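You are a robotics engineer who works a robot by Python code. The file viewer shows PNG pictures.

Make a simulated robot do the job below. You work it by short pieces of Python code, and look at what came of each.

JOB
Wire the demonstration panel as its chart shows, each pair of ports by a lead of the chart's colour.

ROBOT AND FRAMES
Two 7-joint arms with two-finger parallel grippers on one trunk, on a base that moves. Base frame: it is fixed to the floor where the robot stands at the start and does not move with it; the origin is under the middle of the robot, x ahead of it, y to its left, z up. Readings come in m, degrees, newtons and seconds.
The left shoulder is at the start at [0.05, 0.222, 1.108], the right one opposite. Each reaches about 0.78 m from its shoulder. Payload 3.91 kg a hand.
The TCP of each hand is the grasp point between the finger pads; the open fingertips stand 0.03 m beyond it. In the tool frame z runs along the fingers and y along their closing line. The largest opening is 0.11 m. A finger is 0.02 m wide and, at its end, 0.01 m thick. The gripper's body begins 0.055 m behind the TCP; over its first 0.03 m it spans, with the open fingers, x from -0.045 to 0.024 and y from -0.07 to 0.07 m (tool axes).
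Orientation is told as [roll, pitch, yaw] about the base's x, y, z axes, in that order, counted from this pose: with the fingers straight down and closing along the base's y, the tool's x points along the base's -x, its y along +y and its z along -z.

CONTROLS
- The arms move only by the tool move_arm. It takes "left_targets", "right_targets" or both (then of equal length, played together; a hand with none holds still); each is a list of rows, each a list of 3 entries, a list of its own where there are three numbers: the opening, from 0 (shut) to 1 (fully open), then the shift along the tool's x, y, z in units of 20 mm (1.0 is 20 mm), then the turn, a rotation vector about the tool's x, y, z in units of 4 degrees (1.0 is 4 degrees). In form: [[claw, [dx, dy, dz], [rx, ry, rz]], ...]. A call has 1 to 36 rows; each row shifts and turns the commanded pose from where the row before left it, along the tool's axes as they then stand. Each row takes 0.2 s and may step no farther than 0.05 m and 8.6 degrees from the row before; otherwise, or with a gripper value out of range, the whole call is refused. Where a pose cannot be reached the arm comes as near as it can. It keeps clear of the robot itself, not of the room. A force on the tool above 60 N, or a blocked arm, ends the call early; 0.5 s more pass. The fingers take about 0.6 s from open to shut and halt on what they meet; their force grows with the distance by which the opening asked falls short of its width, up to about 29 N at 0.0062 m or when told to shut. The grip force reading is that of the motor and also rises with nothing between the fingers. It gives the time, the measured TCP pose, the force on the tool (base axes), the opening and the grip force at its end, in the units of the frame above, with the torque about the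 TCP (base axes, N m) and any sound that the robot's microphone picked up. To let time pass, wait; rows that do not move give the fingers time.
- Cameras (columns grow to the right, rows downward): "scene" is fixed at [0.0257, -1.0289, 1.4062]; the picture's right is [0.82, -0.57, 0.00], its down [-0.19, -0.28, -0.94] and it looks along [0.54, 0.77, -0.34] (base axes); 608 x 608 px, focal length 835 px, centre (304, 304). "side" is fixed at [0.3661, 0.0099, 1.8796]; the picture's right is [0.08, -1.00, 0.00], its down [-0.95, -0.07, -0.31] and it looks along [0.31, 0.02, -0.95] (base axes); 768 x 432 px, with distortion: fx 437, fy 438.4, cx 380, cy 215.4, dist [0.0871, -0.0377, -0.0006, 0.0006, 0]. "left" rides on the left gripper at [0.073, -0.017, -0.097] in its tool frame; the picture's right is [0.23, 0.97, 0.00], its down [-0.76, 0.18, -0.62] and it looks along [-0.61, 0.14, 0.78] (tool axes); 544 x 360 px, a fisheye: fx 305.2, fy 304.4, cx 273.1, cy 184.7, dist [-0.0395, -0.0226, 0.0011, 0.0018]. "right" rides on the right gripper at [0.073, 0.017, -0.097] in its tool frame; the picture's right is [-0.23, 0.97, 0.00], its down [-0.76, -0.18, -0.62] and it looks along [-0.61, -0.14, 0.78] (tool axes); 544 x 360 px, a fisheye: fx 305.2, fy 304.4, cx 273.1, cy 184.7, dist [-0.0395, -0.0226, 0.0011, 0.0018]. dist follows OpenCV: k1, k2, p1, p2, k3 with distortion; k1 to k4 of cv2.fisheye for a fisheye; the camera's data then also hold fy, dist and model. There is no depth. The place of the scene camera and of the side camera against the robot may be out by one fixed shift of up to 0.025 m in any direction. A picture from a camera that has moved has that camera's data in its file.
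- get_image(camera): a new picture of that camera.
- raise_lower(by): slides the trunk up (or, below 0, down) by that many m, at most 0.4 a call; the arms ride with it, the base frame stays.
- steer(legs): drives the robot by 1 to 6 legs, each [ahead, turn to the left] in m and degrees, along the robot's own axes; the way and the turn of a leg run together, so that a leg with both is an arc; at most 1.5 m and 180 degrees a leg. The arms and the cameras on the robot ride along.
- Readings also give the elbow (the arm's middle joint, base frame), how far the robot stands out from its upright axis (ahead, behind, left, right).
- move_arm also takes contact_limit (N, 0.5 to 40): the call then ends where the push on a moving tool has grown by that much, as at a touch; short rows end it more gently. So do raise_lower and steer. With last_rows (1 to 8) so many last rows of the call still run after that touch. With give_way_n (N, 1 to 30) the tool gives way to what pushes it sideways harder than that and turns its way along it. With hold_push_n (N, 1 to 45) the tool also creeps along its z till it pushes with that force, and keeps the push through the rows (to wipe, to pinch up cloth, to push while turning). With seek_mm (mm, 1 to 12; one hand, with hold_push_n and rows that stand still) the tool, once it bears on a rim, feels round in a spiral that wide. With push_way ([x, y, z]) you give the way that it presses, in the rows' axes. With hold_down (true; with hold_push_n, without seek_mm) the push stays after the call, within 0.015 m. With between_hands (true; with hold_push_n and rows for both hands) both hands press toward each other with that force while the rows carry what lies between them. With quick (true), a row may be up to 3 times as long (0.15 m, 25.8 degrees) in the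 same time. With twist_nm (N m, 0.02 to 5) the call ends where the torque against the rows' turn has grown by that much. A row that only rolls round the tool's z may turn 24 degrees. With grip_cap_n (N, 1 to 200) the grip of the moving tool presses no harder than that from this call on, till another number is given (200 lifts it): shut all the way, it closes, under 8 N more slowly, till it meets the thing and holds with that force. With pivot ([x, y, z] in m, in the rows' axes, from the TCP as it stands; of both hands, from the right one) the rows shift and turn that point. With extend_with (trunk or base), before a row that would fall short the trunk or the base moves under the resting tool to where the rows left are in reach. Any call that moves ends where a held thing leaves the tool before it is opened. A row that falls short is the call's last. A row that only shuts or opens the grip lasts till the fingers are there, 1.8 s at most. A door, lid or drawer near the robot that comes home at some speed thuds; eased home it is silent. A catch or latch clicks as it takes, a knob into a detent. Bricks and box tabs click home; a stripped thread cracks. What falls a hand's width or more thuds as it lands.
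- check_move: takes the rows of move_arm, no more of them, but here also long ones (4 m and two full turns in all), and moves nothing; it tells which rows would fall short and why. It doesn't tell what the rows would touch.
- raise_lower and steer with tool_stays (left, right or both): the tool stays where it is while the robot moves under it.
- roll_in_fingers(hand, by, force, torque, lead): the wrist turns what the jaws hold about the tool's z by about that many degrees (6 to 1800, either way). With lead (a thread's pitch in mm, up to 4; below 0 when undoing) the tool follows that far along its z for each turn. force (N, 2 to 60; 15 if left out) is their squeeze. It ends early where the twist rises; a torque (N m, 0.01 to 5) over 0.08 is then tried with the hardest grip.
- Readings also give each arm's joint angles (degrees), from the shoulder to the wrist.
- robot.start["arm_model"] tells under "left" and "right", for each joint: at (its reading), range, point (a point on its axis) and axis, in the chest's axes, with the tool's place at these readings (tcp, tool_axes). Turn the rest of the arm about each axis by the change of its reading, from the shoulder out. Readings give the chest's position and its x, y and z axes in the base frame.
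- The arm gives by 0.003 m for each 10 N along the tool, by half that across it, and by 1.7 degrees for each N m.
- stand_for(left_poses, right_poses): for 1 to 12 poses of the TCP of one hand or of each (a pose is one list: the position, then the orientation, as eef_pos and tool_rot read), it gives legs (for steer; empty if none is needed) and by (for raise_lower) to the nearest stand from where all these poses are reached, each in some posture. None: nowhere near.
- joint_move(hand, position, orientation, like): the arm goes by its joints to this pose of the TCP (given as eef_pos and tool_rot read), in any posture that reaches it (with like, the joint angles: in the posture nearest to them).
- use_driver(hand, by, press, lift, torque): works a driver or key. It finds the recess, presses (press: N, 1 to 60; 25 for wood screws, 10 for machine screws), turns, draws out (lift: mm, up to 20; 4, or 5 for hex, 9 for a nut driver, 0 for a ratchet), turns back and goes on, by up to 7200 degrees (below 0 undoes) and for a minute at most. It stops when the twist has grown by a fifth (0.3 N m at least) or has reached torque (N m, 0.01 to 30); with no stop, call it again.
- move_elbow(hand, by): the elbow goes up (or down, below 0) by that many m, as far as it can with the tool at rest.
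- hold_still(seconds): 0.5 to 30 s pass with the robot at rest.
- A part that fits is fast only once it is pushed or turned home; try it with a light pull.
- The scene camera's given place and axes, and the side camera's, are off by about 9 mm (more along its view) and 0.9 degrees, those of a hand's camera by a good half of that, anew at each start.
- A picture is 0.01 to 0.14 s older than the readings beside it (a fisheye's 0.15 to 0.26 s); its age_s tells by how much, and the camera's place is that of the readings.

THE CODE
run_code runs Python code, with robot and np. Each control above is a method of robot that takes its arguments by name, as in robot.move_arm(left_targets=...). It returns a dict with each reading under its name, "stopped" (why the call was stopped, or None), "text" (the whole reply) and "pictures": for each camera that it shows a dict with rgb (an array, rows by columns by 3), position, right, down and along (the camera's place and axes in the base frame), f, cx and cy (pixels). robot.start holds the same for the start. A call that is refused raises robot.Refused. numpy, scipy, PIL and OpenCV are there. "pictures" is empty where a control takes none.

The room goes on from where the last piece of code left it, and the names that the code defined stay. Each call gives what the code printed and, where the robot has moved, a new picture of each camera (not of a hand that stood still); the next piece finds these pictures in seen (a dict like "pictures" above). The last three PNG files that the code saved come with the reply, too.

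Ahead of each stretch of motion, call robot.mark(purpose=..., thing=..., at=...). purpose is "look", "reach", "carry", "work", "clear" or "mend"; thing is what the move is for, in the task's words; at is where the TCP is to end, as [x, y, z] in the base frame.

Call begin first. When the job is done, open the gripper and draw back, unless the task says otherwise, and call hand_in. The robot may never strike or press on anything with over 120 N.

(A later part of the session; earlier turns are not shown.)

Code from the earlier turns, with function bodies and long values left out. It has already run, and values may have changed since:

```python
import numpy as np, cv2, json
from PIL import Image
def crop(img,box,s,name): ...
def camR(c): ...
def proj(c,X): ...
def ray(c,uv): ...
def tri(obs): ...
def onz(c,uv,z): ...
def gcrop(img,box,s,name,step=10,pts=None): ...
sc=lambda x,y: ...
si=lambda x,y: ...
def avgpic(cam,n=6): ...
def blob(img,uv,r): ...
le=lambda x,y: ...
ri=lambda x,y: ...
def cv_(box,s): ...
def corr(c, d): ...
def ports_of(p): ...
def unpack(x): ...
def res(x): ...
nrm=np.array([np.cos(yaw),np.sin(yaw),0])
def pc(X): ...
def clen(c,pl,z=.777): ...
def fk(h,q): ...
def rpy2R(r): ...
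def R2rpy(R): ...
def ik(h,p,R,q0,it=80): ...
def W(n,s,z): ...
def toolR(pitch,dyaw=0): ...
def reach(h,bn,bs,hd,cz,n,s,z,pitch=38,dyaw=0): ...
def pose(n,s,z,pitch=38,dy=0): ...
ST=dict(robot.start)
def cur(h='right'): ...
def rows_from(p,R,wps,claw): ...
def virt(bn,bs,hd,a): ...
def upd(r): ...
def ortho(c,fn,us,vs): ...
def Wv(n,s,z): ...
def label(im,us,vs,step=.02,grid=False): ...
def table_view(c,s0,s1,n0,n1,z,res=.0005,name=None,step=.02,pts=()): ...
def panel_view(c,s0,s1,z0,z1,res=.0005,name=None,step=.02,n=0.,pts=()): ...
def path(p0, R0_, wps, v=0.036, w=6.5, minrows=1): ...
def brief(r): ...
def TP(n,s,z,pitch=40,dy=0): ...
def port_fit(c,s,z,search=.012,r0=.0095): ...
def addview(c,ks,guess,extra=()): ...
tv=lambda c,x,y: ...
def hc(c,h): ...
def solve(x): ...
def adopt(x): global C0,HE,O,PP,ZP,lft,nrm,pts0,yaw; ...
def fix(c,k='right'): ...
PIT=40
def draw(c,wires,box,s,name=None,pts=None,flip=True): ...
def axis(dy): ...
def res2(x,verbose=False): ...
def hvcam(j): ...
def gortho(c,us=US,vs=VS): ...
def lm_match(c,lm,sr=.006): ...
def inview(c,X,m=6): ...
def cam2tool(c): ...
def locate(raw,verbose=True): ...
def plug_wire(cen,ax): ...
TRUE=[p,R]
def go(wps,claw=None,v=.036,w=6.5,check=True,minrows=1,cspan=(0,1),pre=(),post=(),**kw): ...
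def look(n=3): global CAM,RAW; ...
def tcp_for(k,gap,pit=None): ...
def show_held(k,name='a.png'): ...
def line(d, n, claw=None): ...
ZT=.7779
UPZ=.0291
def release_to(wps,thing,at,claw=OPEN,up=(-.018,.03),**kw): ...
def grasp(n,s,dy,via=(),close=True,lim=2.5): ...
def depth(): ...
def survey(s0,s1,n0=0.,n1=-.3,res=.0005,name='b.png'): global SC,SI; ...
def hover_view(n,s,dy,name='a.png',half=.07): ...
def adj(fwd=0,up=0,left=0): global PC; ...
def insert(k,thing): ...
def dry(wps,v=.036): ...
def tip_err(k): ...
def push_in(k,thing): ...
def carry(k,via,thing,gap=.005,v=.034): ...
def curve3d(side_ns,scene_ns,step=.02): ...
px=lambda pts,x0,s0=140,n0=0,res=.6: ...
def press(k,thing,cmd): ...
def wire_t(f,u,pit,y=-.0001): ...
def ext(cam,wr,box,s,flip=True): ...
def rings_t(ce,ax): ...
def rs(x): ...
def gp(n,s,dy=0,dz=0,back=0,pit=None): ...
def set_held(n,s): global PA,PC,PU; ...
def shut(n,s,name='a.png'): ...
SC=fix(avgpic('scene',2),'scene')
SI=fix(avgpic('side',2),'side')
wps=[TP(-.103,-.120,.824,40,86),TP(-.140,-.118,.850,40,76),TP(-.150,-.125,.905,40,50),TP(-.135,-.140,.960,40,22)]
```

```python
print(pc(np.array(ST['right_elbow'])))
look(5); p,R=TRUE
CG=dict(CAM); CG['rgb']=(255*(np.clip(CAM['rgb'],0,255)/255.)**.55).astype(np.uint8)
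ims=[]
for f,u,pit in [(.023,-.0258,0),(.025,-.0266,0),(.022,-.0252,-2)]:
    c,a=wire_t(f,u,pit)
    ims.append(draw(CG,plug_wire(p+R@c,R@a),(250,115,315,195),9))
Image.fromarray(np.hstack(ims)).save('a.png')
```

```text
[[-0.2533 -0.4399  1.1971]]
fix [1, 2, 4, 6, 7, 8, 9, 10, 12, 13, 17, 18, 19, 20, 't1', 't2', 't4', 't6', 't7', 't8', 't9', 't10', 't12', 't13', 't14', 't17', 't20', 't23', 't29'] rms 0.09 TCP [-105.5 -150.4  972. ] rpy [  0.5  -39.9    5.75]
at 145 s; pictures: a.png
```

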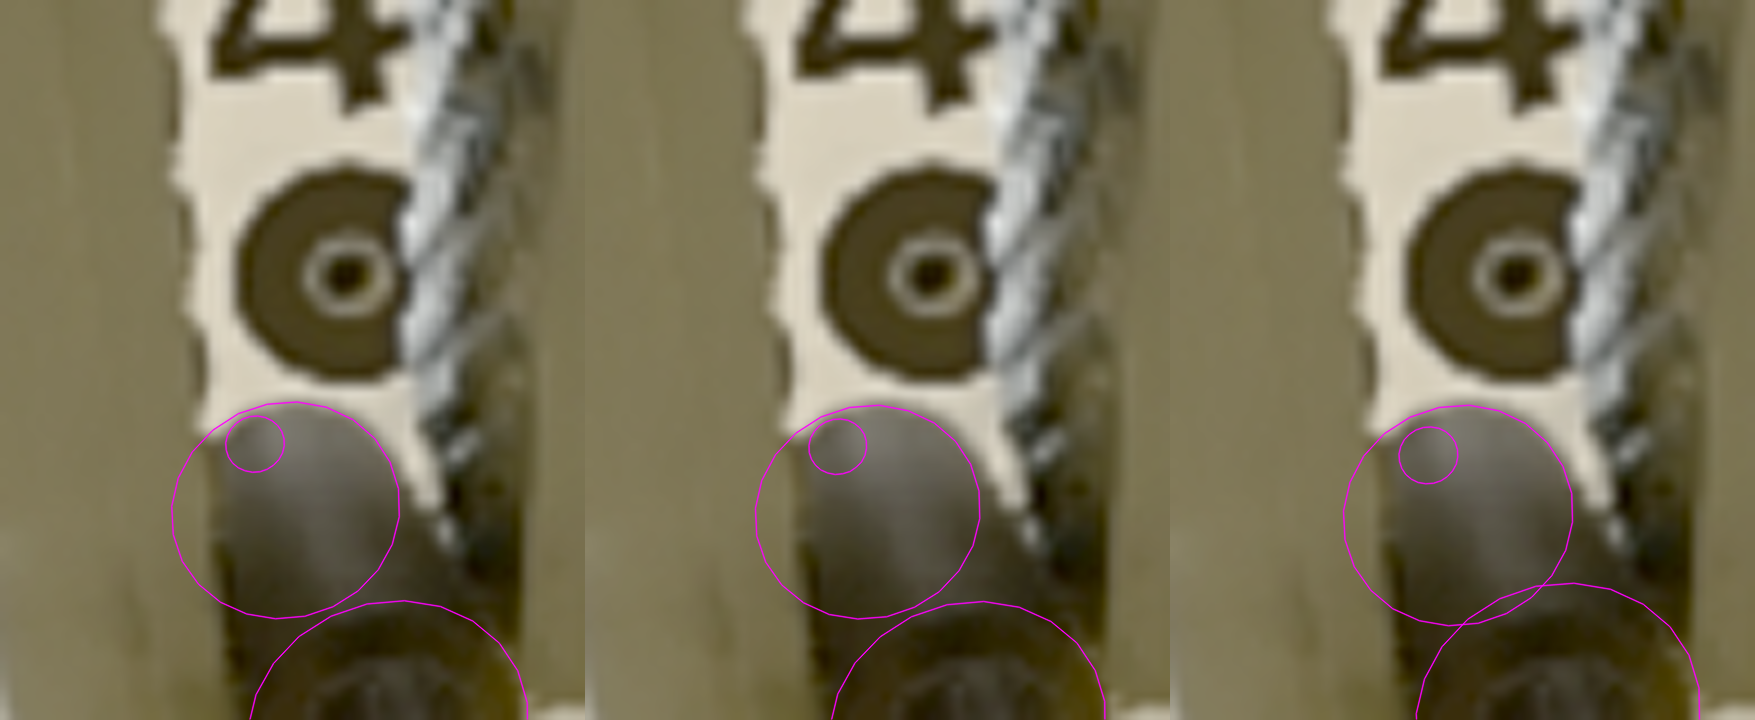

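```python
ims=[]
for f,u,pit in [(.023,-.0258,0),(.025,-.0266,0),(.022,-.0252,-2)]:
    c,a=wire_t(f,u,pit)
    ims.append(draw(CG,plug_wire(p+R@c,R@a),(248,88,302,160),10))
Image.fromarray(np.hstack(ims)).save('a.png')
uv=proj(SC,p)[0]; SC=fix(avgpic('scene',4),'scene'); x0,y0=int(uv[0]-35),int(uv[1]-15)
c,a=wire_t(.023,-.0258,0)
draw(SC,plug_wire(p+R@c,R@a),(x0,y0,x0+90,y0+60),12,'b.png',flip=False)
```

```text
at 145 s; pictures: a.png, b.png
```

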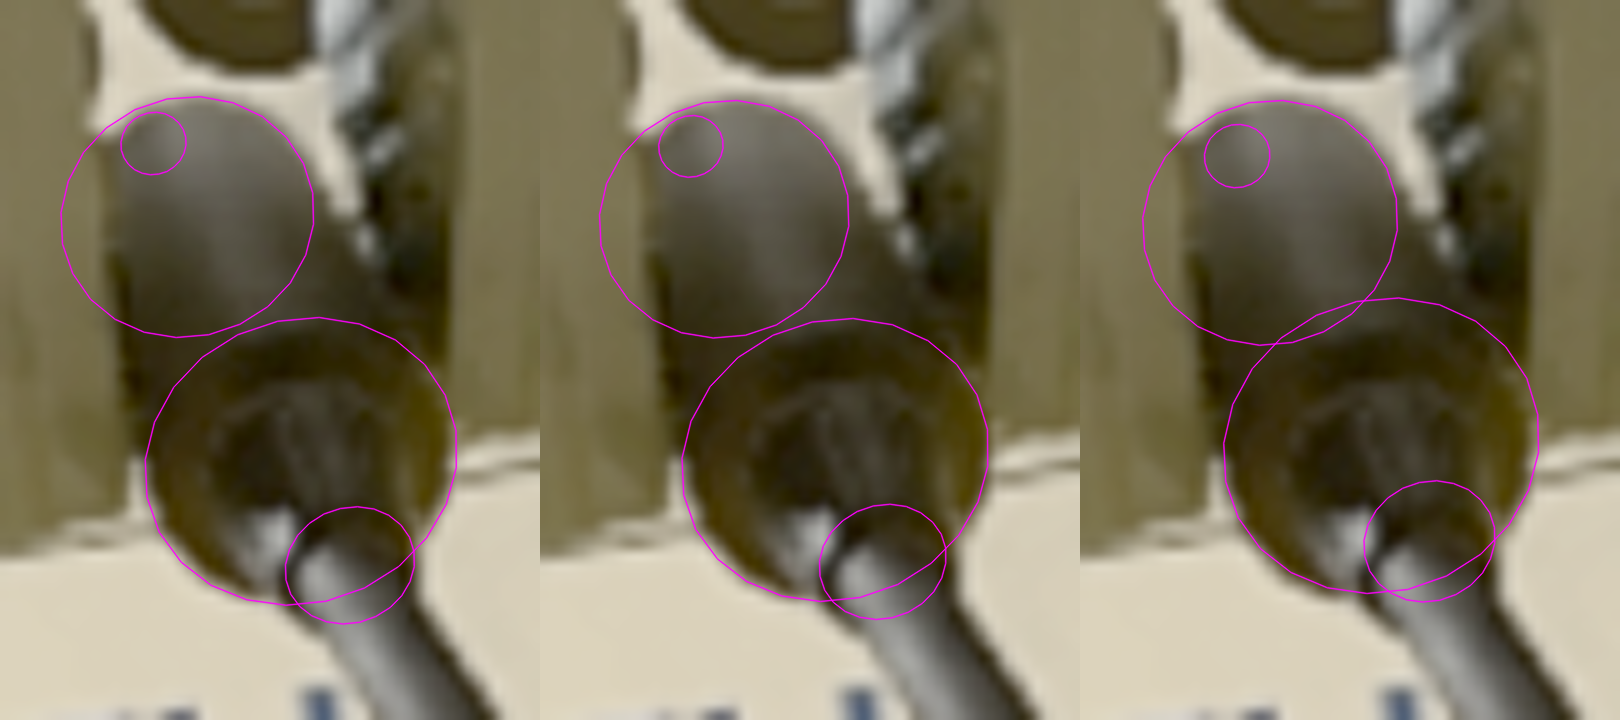

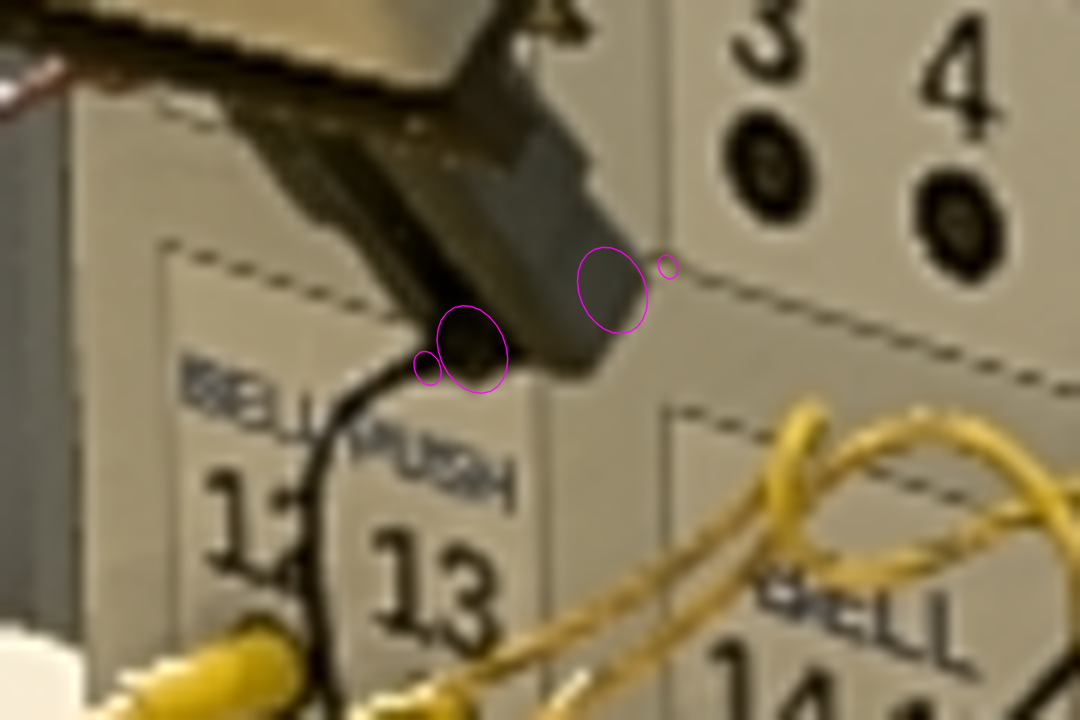

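```python
PC=wire_t(.0235,-.026,0)[0]
r=carry(4,[],'second plug of the black lead',gap=.006,v=.02)
```

```text
t 146.2 nsz [ -59.7 -152.8  968.9] rpy [ -0.2 -40.2  -0.1] F [0.3 0.1 0.6] open 0.0118 grip 29.4 stop None
   > right joints allow a turn about the tool's z of: [260.0, -100.0]
fix [1, 2, 3, 5, 6, 7, 8, 9, 10, 16, 17, 18, 't1', 't2', 't3', 't6', 't7', 't8', 't9', 't10', 't12', 't13', 't14', 't16', 't18'] rms 0.13 TCP [ -61.2 -153.8  966.6] rpy [ -0.15 -39.98  -0.17]
tip n -7.7, off s -0.9 z -0.2
[-24.7, 114.1, 15.7, 123.4, -120.0, 68.8, -83.0] [[-0.2415 -0.415   1.211 ]]
at 146 s; pictures: scene, right, side, a.png
```

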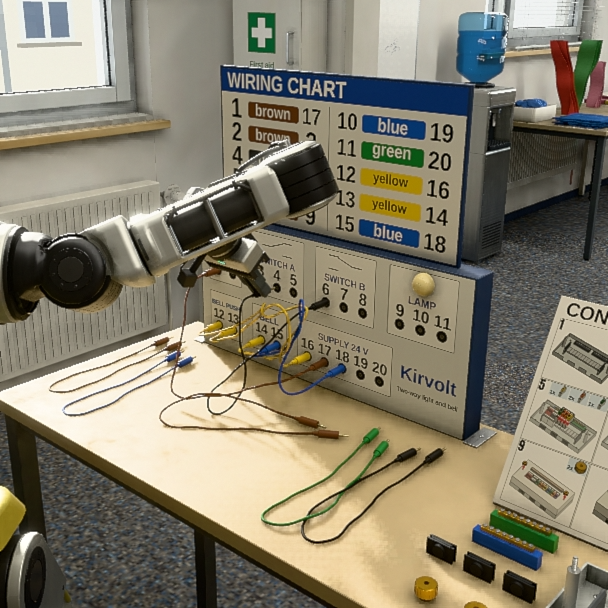

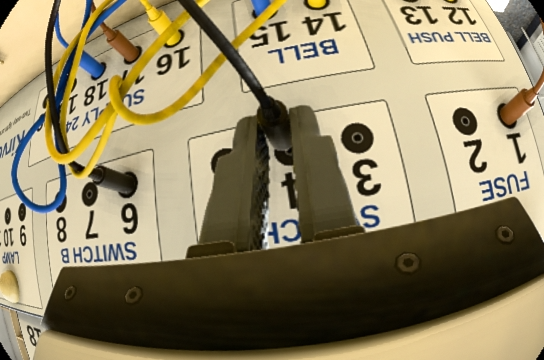

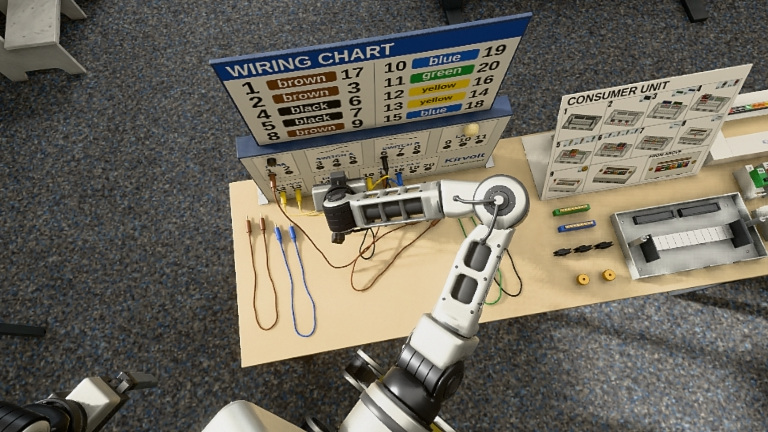

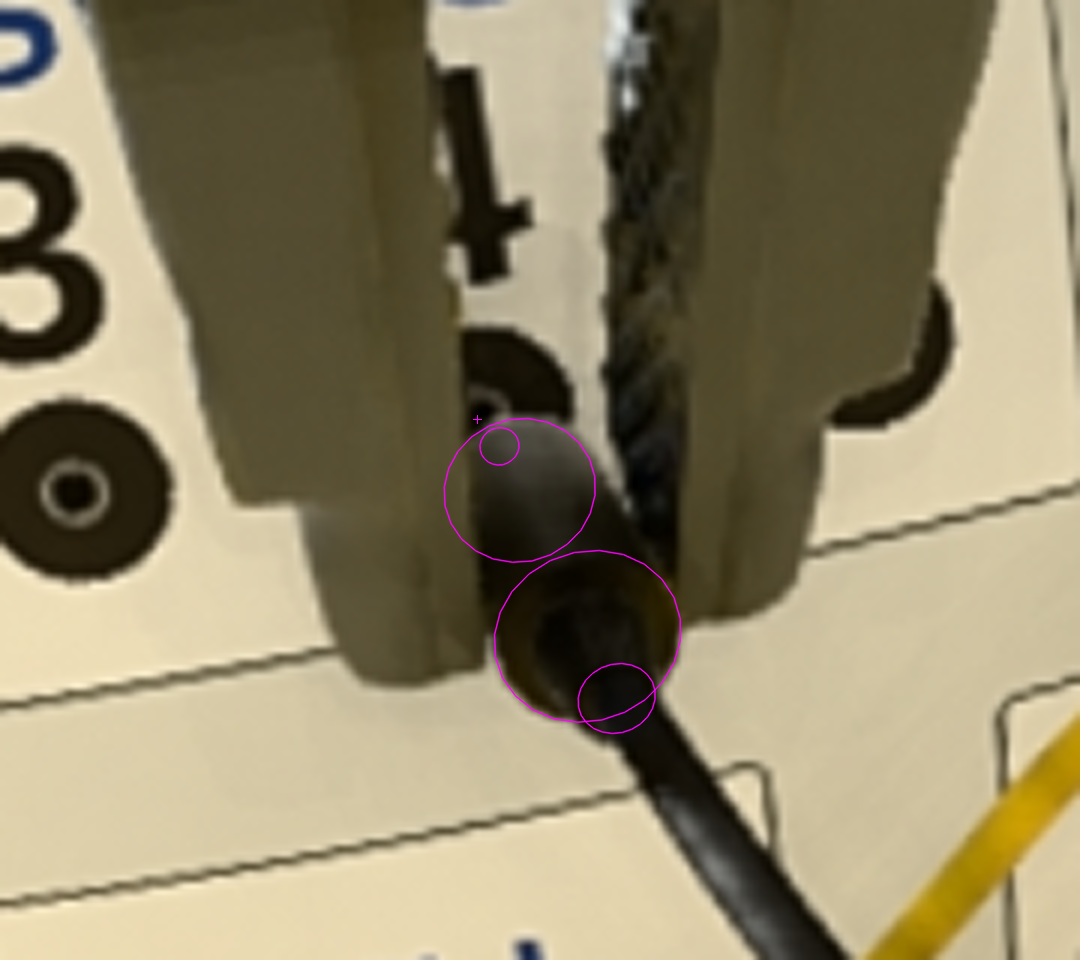

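```python
push_in(4,'second plug of the black lead')
```

```text
t 147.6 nsz [ -42.6 -151.8  968.8] rpy [ -0.3 -39.5  -0.1] F [-2.4 -0.  -2. ] open 0.0118 grip 29.3 stop None
   > right joints allow a turn about the tool's z of: [260.0, -100.0]
fix [1, 2, 3, 5, 6, 7, 8, 9, 16, 17, 19, 't1', 't2', 't3', 't6', 't7', 't8', 't9', 't15', 't16', 't17', 't19'] rms 0.15 TCP [ -44.5 -152.5  966.2] rpy [ -0.2  -39.34  -0.06]
depth 8.6
t 149.1 nsz [ -35.1 -151.4  966.6] rpy [ -0.3 -40.1  -0. ] F [ 5.2  0.6 -3.5] open 0.0118 grip 28.9 stop None
   > right joints allow a turn about the tool's z of: [260.0, -100.0]
   > heard: snap
fix [1, 2, 3, 5, 6, 7, 8, 16, 17, 19, 't2', 't3', 't6', 't7', 't8', 't17'] rms 0.13 TCP [ -35.8 -152.6  965.8] rpy [ -0.23 -39.65  -0.14]
tip n 17.5, off s 0.2 z -1.4
SEATED pull 5.2 N
at 149 s; pictures: scene, right, side, a.png
```

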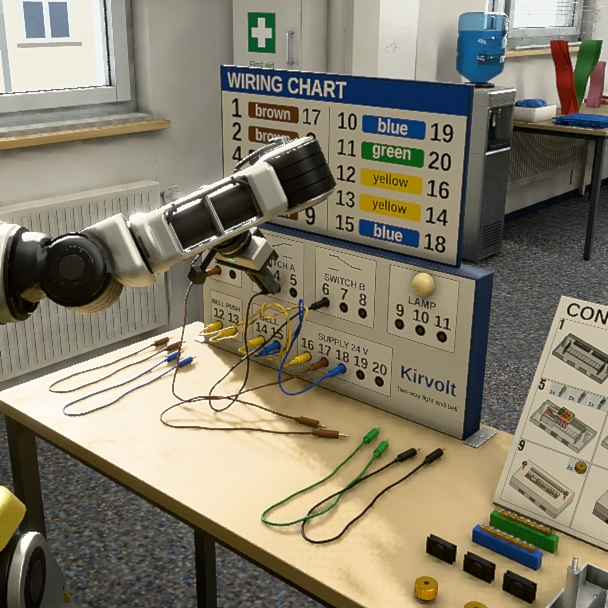

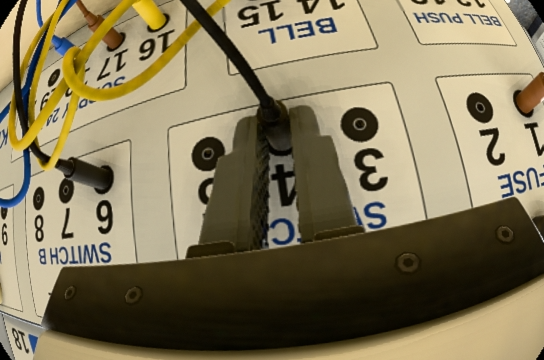

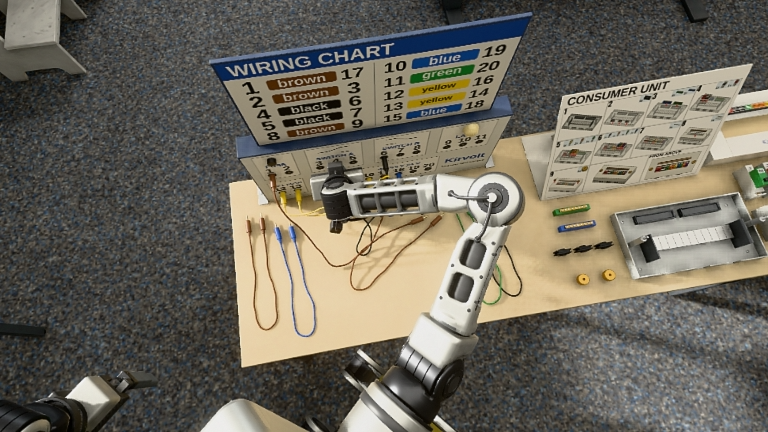

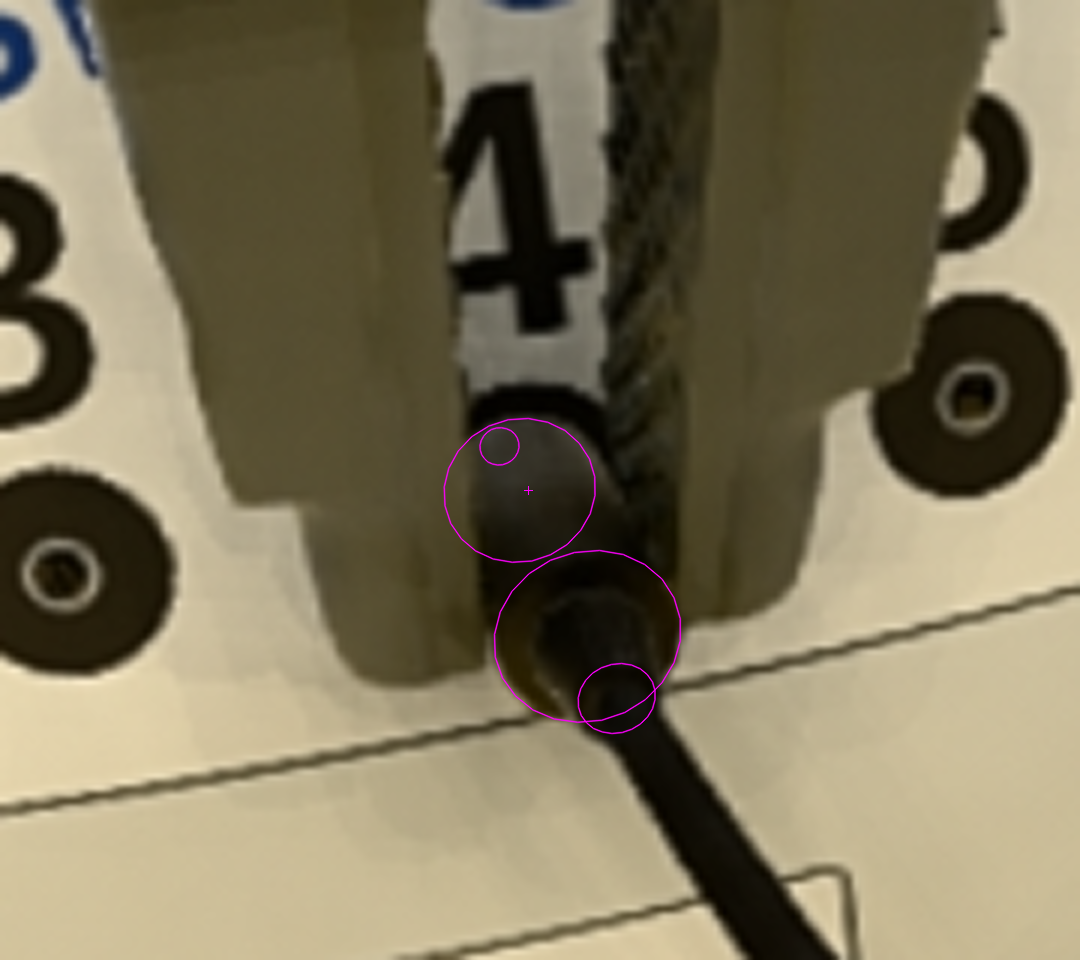

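```python
survey(-.08,-.60,0.,-.36,res=.0005,name='b.png')
gcrop(SC['rgb'],(140,270,460,560),4,'a.png',step=20)
```

```text
at 149 s; pictures: b.png, a.png
```

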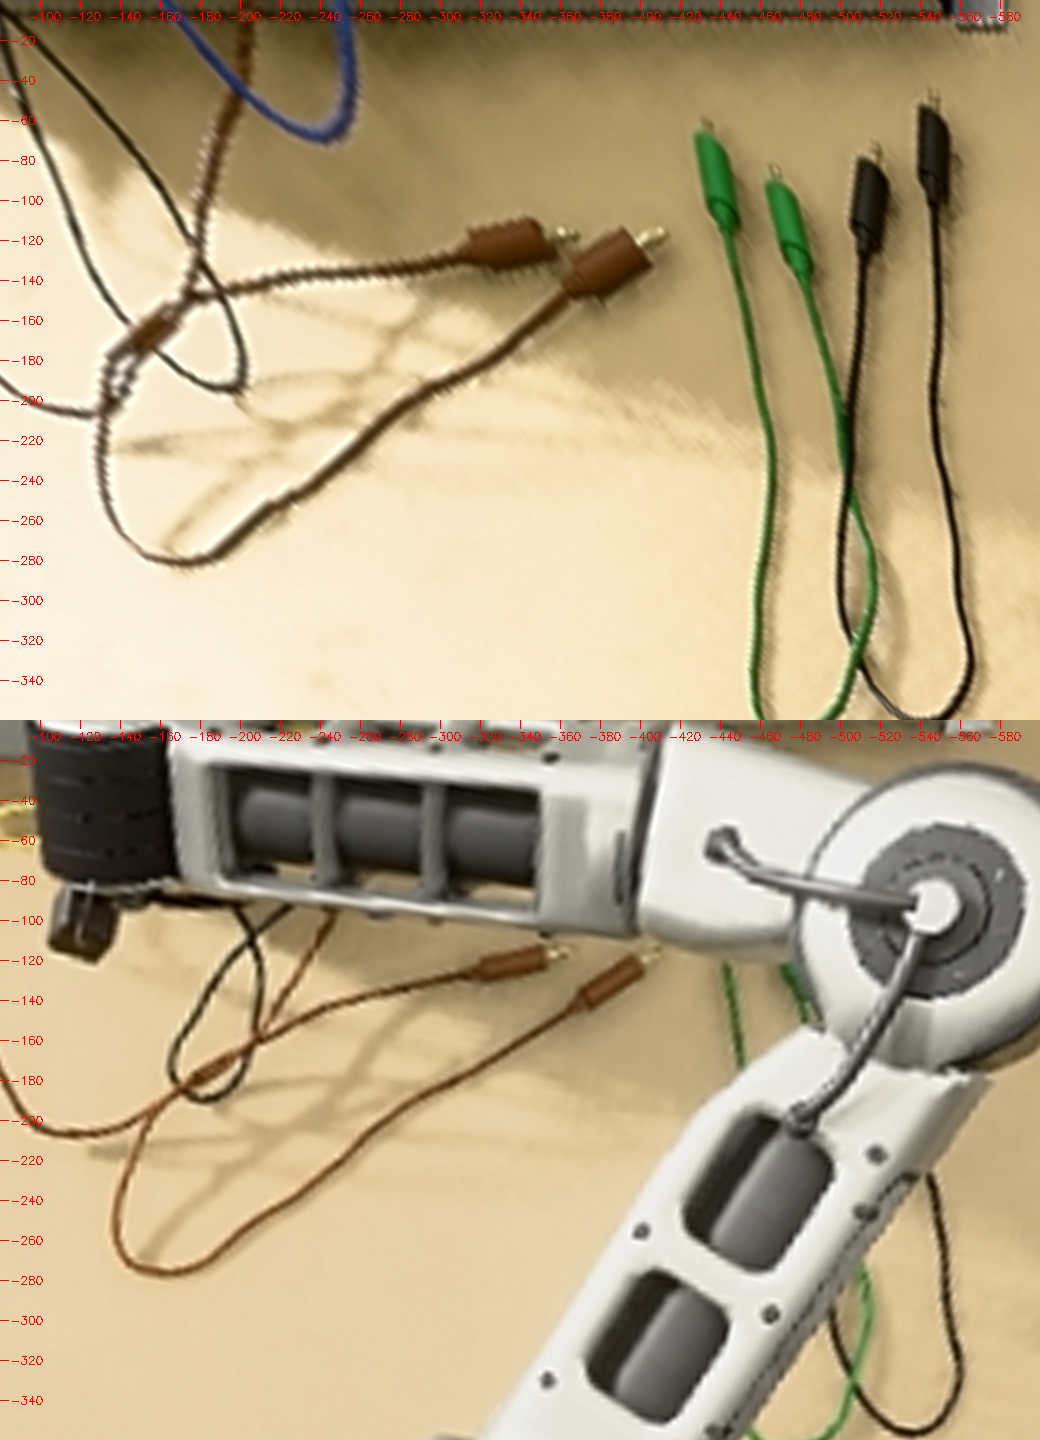

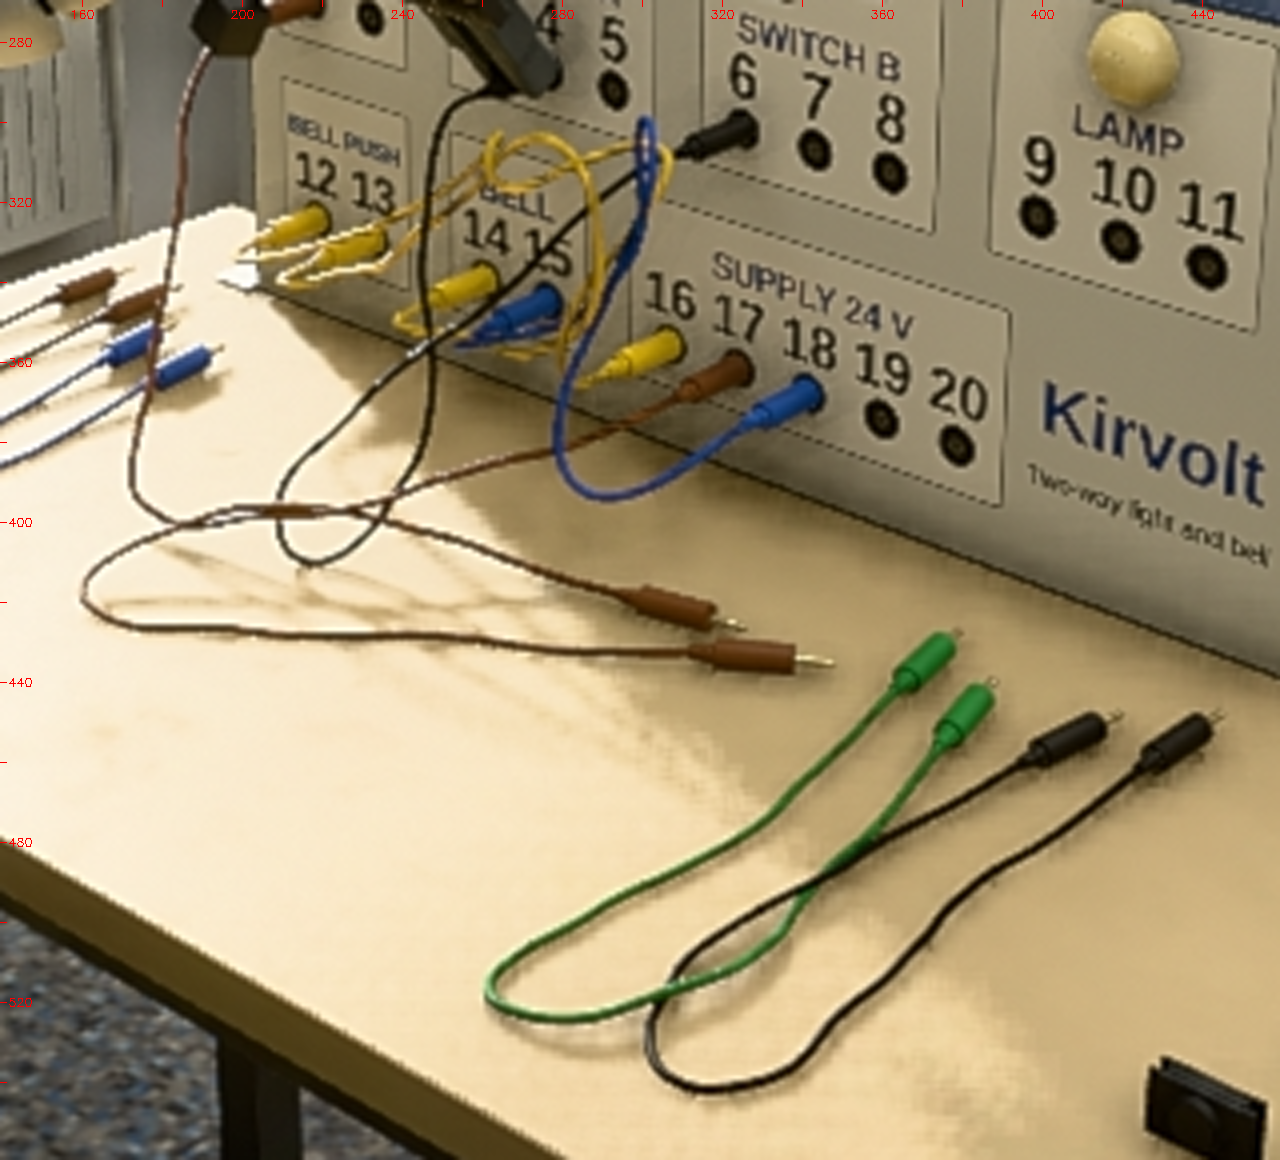

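```python
G2=(-.130,-.385,-56)
p,R=TRUE; q=p+nrm*-.018+np.array([0,0,.03])
wps=[TP(-.115,-.215,1.005,40,-8),TP(-.165,-.310,.955,40,-28),TP(-.165,-.345,.885,40,-48),gp(*G2,dz=.030,back=.006)]
print(dry([(q,R)]+wps))
print(dry([(q,R)]+wps+[gp(*G2,dz=-.003)]))
t=robot.check_move(right_targets=rows_from(p,R,path(p,R,[(q,R)]+wps),0.))['text']; print(t)
print(PIT)
```

```text
right hand would fall short: row 6, 7 (row 6: joint 4 at its end (1 is at the shoulder); short by 0.021 m and 3.0 degrees; another posture of the arm 
right hand would fall short: row 6, 7, 8 (row 6: joint 4 at its end (1 is at the shoulder); short by 0.005 m and 1.0 degrees; another posture of the a
right hand would fall short: row 6, 7 (row 6: joint 4 at its end (1 is at the shoulder); short by 0.021 m and 3.0 degrees; another posture of the arm reaches the last pose; with extend_with the robot looks for a place from which the rows are in reach)
40
at 149 s; pictures: scene, side
```

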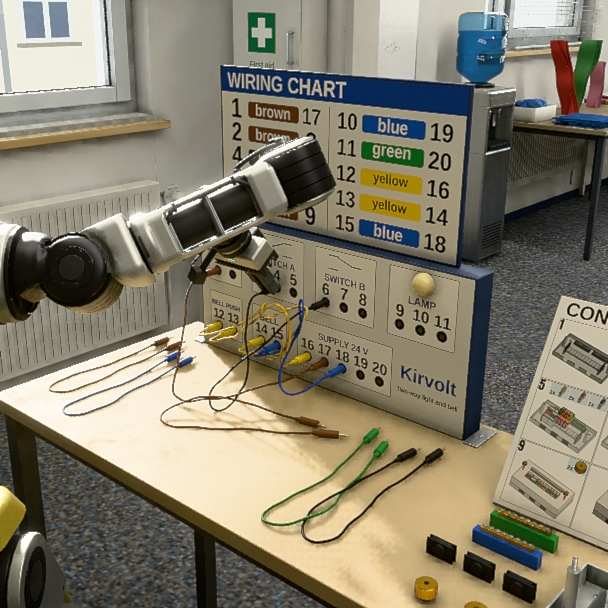

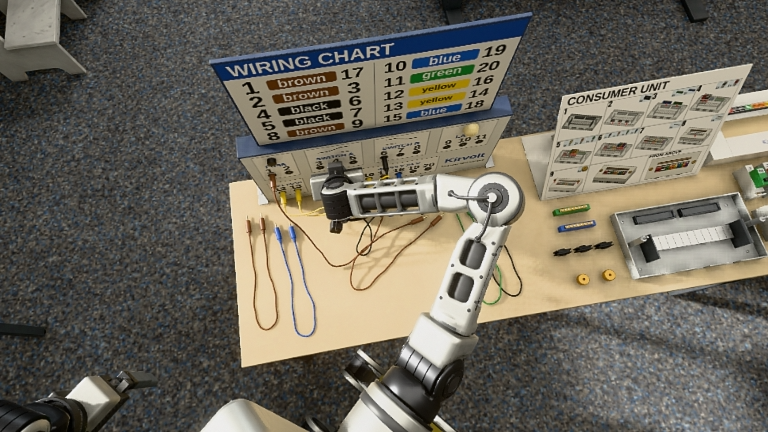

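```python
am=robot.start['arm_model']['right']
print(am)
print([k for k in ST.keys()])
print({k:ST[k] for k in ST if 'chest' in k})
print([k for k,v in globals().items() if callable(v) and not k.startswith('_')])
```

```text
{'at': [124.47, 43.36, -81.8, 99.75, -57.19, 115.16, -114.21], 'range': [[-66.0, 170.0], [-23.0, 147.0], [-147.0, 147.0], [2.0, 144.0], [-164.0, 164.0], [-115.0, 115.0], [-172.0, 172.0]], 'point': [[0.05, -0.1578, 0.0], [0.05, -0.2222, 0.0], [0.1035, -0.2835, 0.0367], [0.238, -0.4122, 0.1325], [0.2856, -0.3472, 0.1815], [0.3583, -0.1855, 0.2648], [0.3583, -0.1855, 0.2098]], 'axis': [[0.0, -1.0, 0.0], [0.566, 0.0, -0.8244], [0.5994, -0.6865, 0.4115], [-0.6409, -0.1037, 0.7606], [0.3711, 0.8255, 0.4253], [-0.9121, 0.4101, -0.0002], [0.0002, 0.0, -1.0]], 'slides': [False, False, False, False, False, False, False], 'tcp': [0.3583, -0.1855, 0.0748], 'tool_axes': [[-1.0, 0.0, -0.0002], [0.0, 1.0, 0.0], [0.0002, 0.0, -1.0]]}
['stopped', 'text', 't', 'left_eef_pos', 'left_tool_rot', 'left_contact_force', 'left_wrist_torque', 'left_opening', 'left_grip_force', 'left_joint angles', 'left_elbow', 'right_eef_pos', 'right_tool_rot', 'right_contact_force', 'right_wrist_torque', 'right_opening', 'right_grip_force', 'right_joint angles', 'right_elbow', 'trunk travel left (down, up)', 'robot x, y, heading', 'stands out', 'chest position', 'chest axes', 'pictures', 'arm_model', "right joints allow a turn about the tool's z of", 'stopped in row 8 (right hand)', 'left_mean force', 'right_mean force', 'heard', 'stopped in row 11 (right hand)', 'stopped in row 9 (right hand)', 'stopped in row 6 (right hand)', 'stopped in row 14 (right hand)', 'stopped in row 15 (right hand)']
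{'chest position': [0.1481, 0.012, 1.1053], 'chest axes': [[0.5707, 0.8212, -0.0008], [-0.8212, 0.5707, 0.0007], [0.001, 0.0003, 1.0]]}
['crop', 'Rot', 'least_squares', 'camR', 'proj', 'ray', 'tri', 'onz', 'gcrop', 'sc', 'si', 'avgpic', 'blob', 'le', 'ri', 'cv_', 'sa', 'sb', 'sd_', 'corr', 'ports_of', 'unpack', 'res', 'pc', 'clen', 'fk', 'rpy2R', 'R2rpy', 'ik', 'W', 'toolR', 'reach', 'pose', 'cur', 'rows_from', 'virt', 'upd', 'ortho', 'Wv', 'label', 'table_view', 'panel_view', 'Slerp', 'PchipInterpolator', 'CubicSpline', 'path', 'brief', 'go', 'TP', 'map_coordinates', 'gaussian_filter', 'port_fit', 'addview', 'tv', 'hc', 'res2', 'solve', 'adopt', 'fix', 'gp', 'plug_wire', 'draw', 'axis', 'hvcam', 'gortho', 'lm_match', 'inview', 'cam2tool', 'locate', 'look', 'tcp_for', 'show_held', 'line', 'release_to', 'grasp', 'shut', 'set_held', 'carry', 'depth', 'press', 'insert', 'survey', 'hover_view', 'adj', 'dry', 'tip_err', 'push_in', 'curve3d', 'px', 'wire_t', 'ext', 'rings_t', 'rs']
at 149 s; pictures: none, as the robot has not moved
```

```python
def sh():
    A=np.array(ST['chest axes']); return np.array(ST['chest position'])+A.T@np.array([.05,-.2222,0])
def wd(P):
    w=P[0]-P[1][:,2]*.19; return np.linalg.norm(w-sh())
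print(pc(sh()),wd(TRUE),ST['right_joint angles'],ST['trunk travel left (down, up)'])
for P in path(p,R,[(q,R)]+wps+[gp(*G2)]): print(np.round(pc(P[0])[0]*1e3),round(wd(P)*1e3))
```

```text
[[-0.474  -0.2591  1.1051]] 0.3347293327410943 [-27.2, 115.6, 16.5, 118.5, -119.0, 65.5, -85.3] [-0.348, 0.135]
[ -41. -153.  979.] 330
[ -59. -154.  998.] 315
[ -85. -176. 1003.] 286
[-110. -208. 1005.] 256
[-130. -237. 1001.] 234
[-149. -269.  986.] 213
[-162. -297.  967.] 201
[-165. -316.  948.] 204
[-165. -327.  928.] 214
[-165. -337.  904.] 227
[-164. -348.  879.] 244
[-148. -361.  849.] 278
[-141. -369.  819.] 300
[-140. -370.  807.] 306
at 149 s; pictures: none, as the robot has not moved
```

```python
def wds(wps,v=.036):
    p,R=TRUE; return [round(wd(P)*1e3) for P in path(p,R,wps,v)]
wps=[TP(-.095,-.225,1.005,34,-6),TP(-.122,-.320,.980,28,-22),TP(-.140,-.355,.900,33,-45),gp(*G2,dz=.030,back=.006)]
print(wds([(q,R)]+wps)); print(dry([(q,R)]+wps)); print(dry([(q,R)]+wps+[gp(*G2,dz=-.003)]))
```

```text
[330, 318, 301, 285, 277, 273, 273, 269, 263, 262, 265, 271, 283, 290]
every row is in reach
every row is in reach
at 149 s; pictures: scene, side
```

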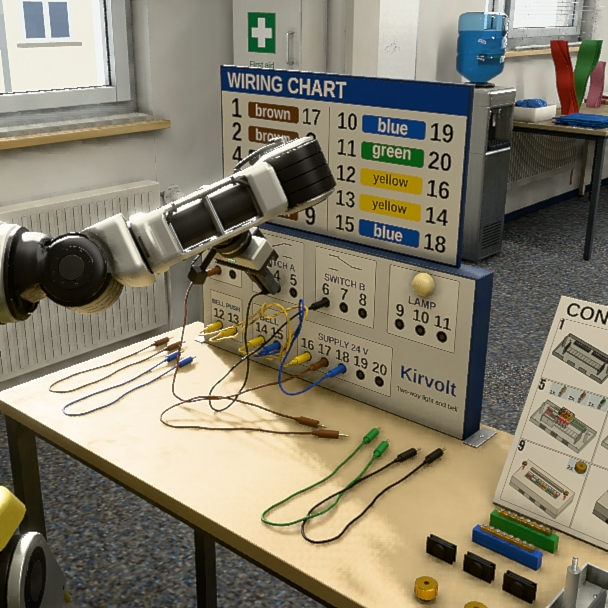

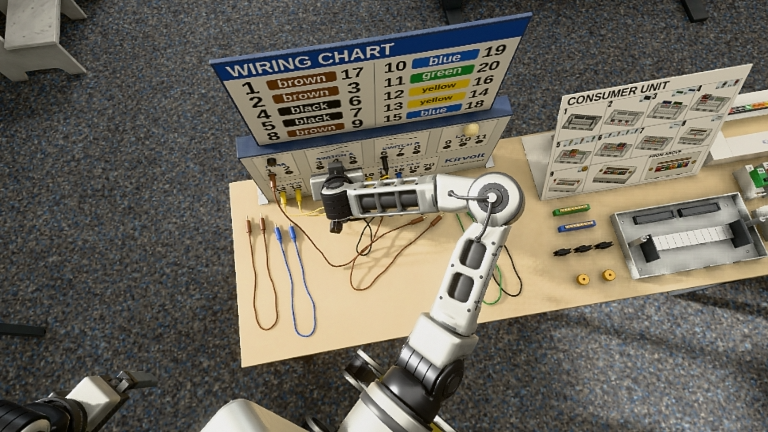

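```python
r=release_to(wps,'first plug of the middle brown lead',gp(*G2)[0],claw=.022/.11)
look(); hover_view(*G2); print(ST['right_joint angles'],pc(np.array(ST['right_elbow'])))
```

```text
t 154.0 nsz [-147.3 -364.   841.6] rpy [  0.5 -40.6 -56.4] F [ 0.2 -0.7  1.1] open 0.0221 grip 0.0 stop None
   > right joints allow a turn about the tool's z of: [210.0, -140.0]
fix [18, 19, 20, 't19', 't20'] rms 0.13 TCP [-146.2 -363.8  839.8] rpy [  0.66 -40.53 -56.38]
[23.1, 102.5, -58.8, 129.9, -133.3, 86.5, -36.9] [[-0.2872 -0.4874  1.1519]]
at 154 s; pictures: scene, right, side, a.png
```

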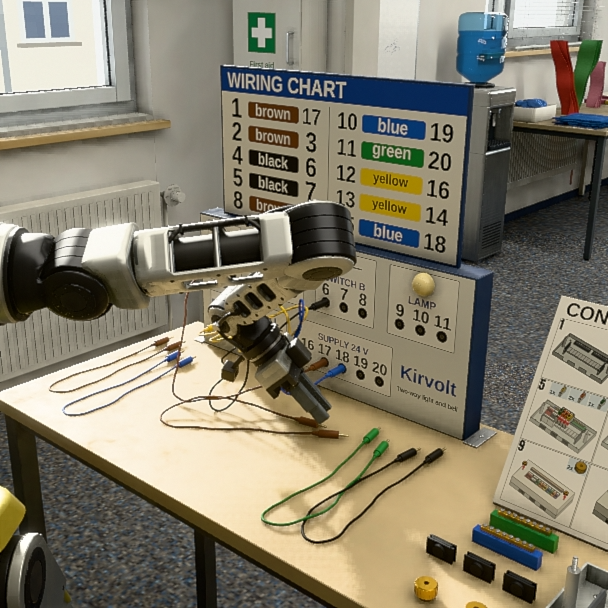

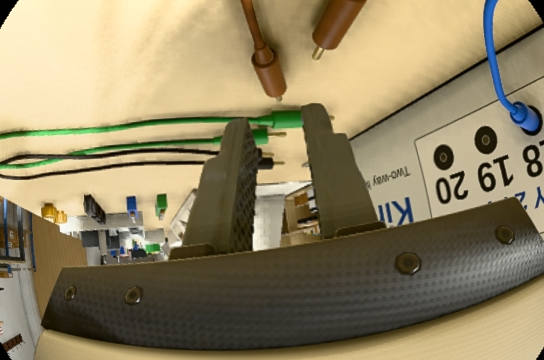

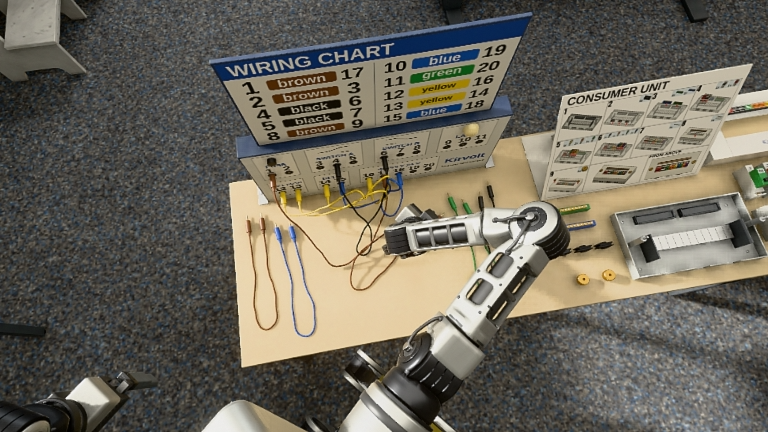

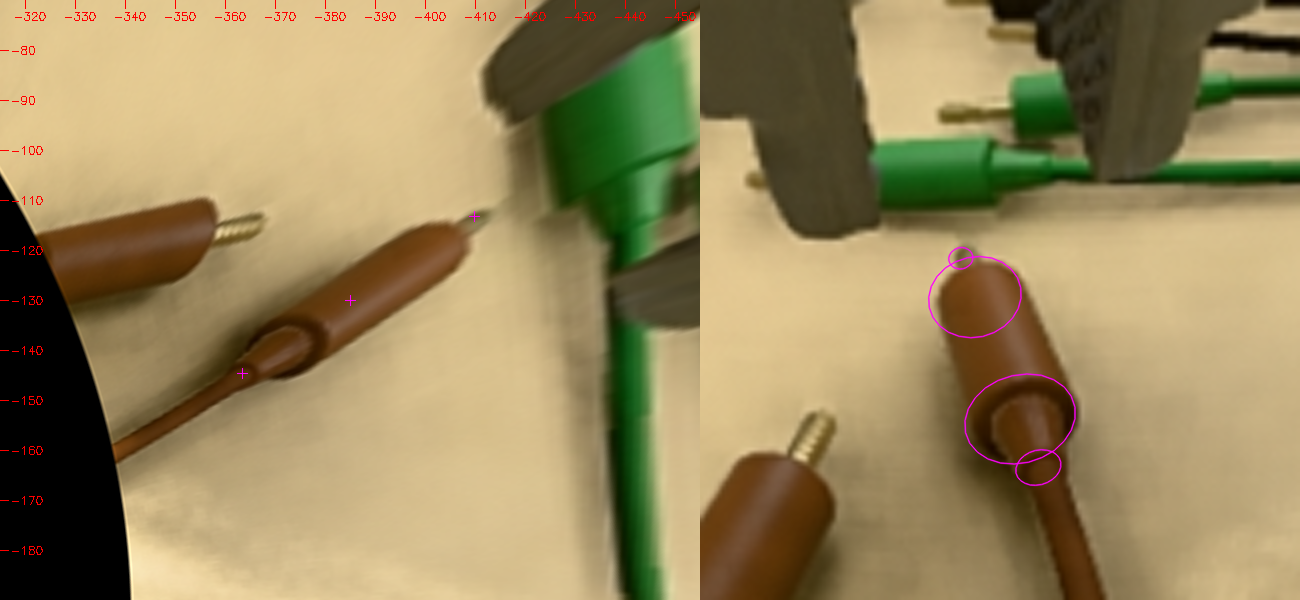

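```python
def grasp(n,s,dy,via=(),claw=None,lim=2.5,pit=None):
    r=go(list(via)+[gp(n,s,dy,dz=.011,pit=pit),gp(n,s,dy,dz=-.0035,pit=pit)],v=.005,contact_limit=lim,claw=claw,cspan=(0,.4))
    look(2); z=pc(TRUE[0])[0][2]; print('z',z,'table',ZT+UPZ)
    return abs(z-(ZT+UPZ))<.0028
G2=(-.1311,-.3857,-56)
robot.mark(purpose='reach',thing='first plug of the middle brown lead',at=list(map(float,gp(*G2)[0])))
if grasp(*G2,claw=.0186/.11): shut(*G2[:2])
```

```text
t 156.3 nsz [-140.2 -370.1  808.8] rpy [ -0.2 -40.1 -55.8] F [-0.1 -0.5  0.4] open 0.0194 grip 0.2 stop stopped in row 9 (right hand): the force on the tool changed by as much as was asked; the commanded pose now lies on the row's line, as far along as the tool got
   > right joints allow a turn about the tool's z of: [210.0, -140.0]
   > stopped in row 9 (right hand): the force on the tool changed by as much as was asked; the commanded pose now lies on the row's line, as far along as the tool got
fix [19, 20] rms 0.03 TCP [-140.4 -370.7  806.8] rpy [ -0.23 -40.01 -55.86]
z 0.806810318398164 table 0.807
t 156.9 nsz [-140.1 -370.2  808.9] rpy [ -0.2 -40.1 -55.8] F [ 0.4  0.  -0.8] open 0.0118 grip 29.4 stop None
   > right joints allow a turn about the tool's z of: [210.0, -140.0]
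fix [19, 20] rms 0.03 TCP [-140.4 -370.6  806.8] rpy [ -0.22 -40.   -55.87]
held: fwd 17.7 up -23.9 pitch 40.00
at 157 s; pictures: scene, right, side, a.png
```

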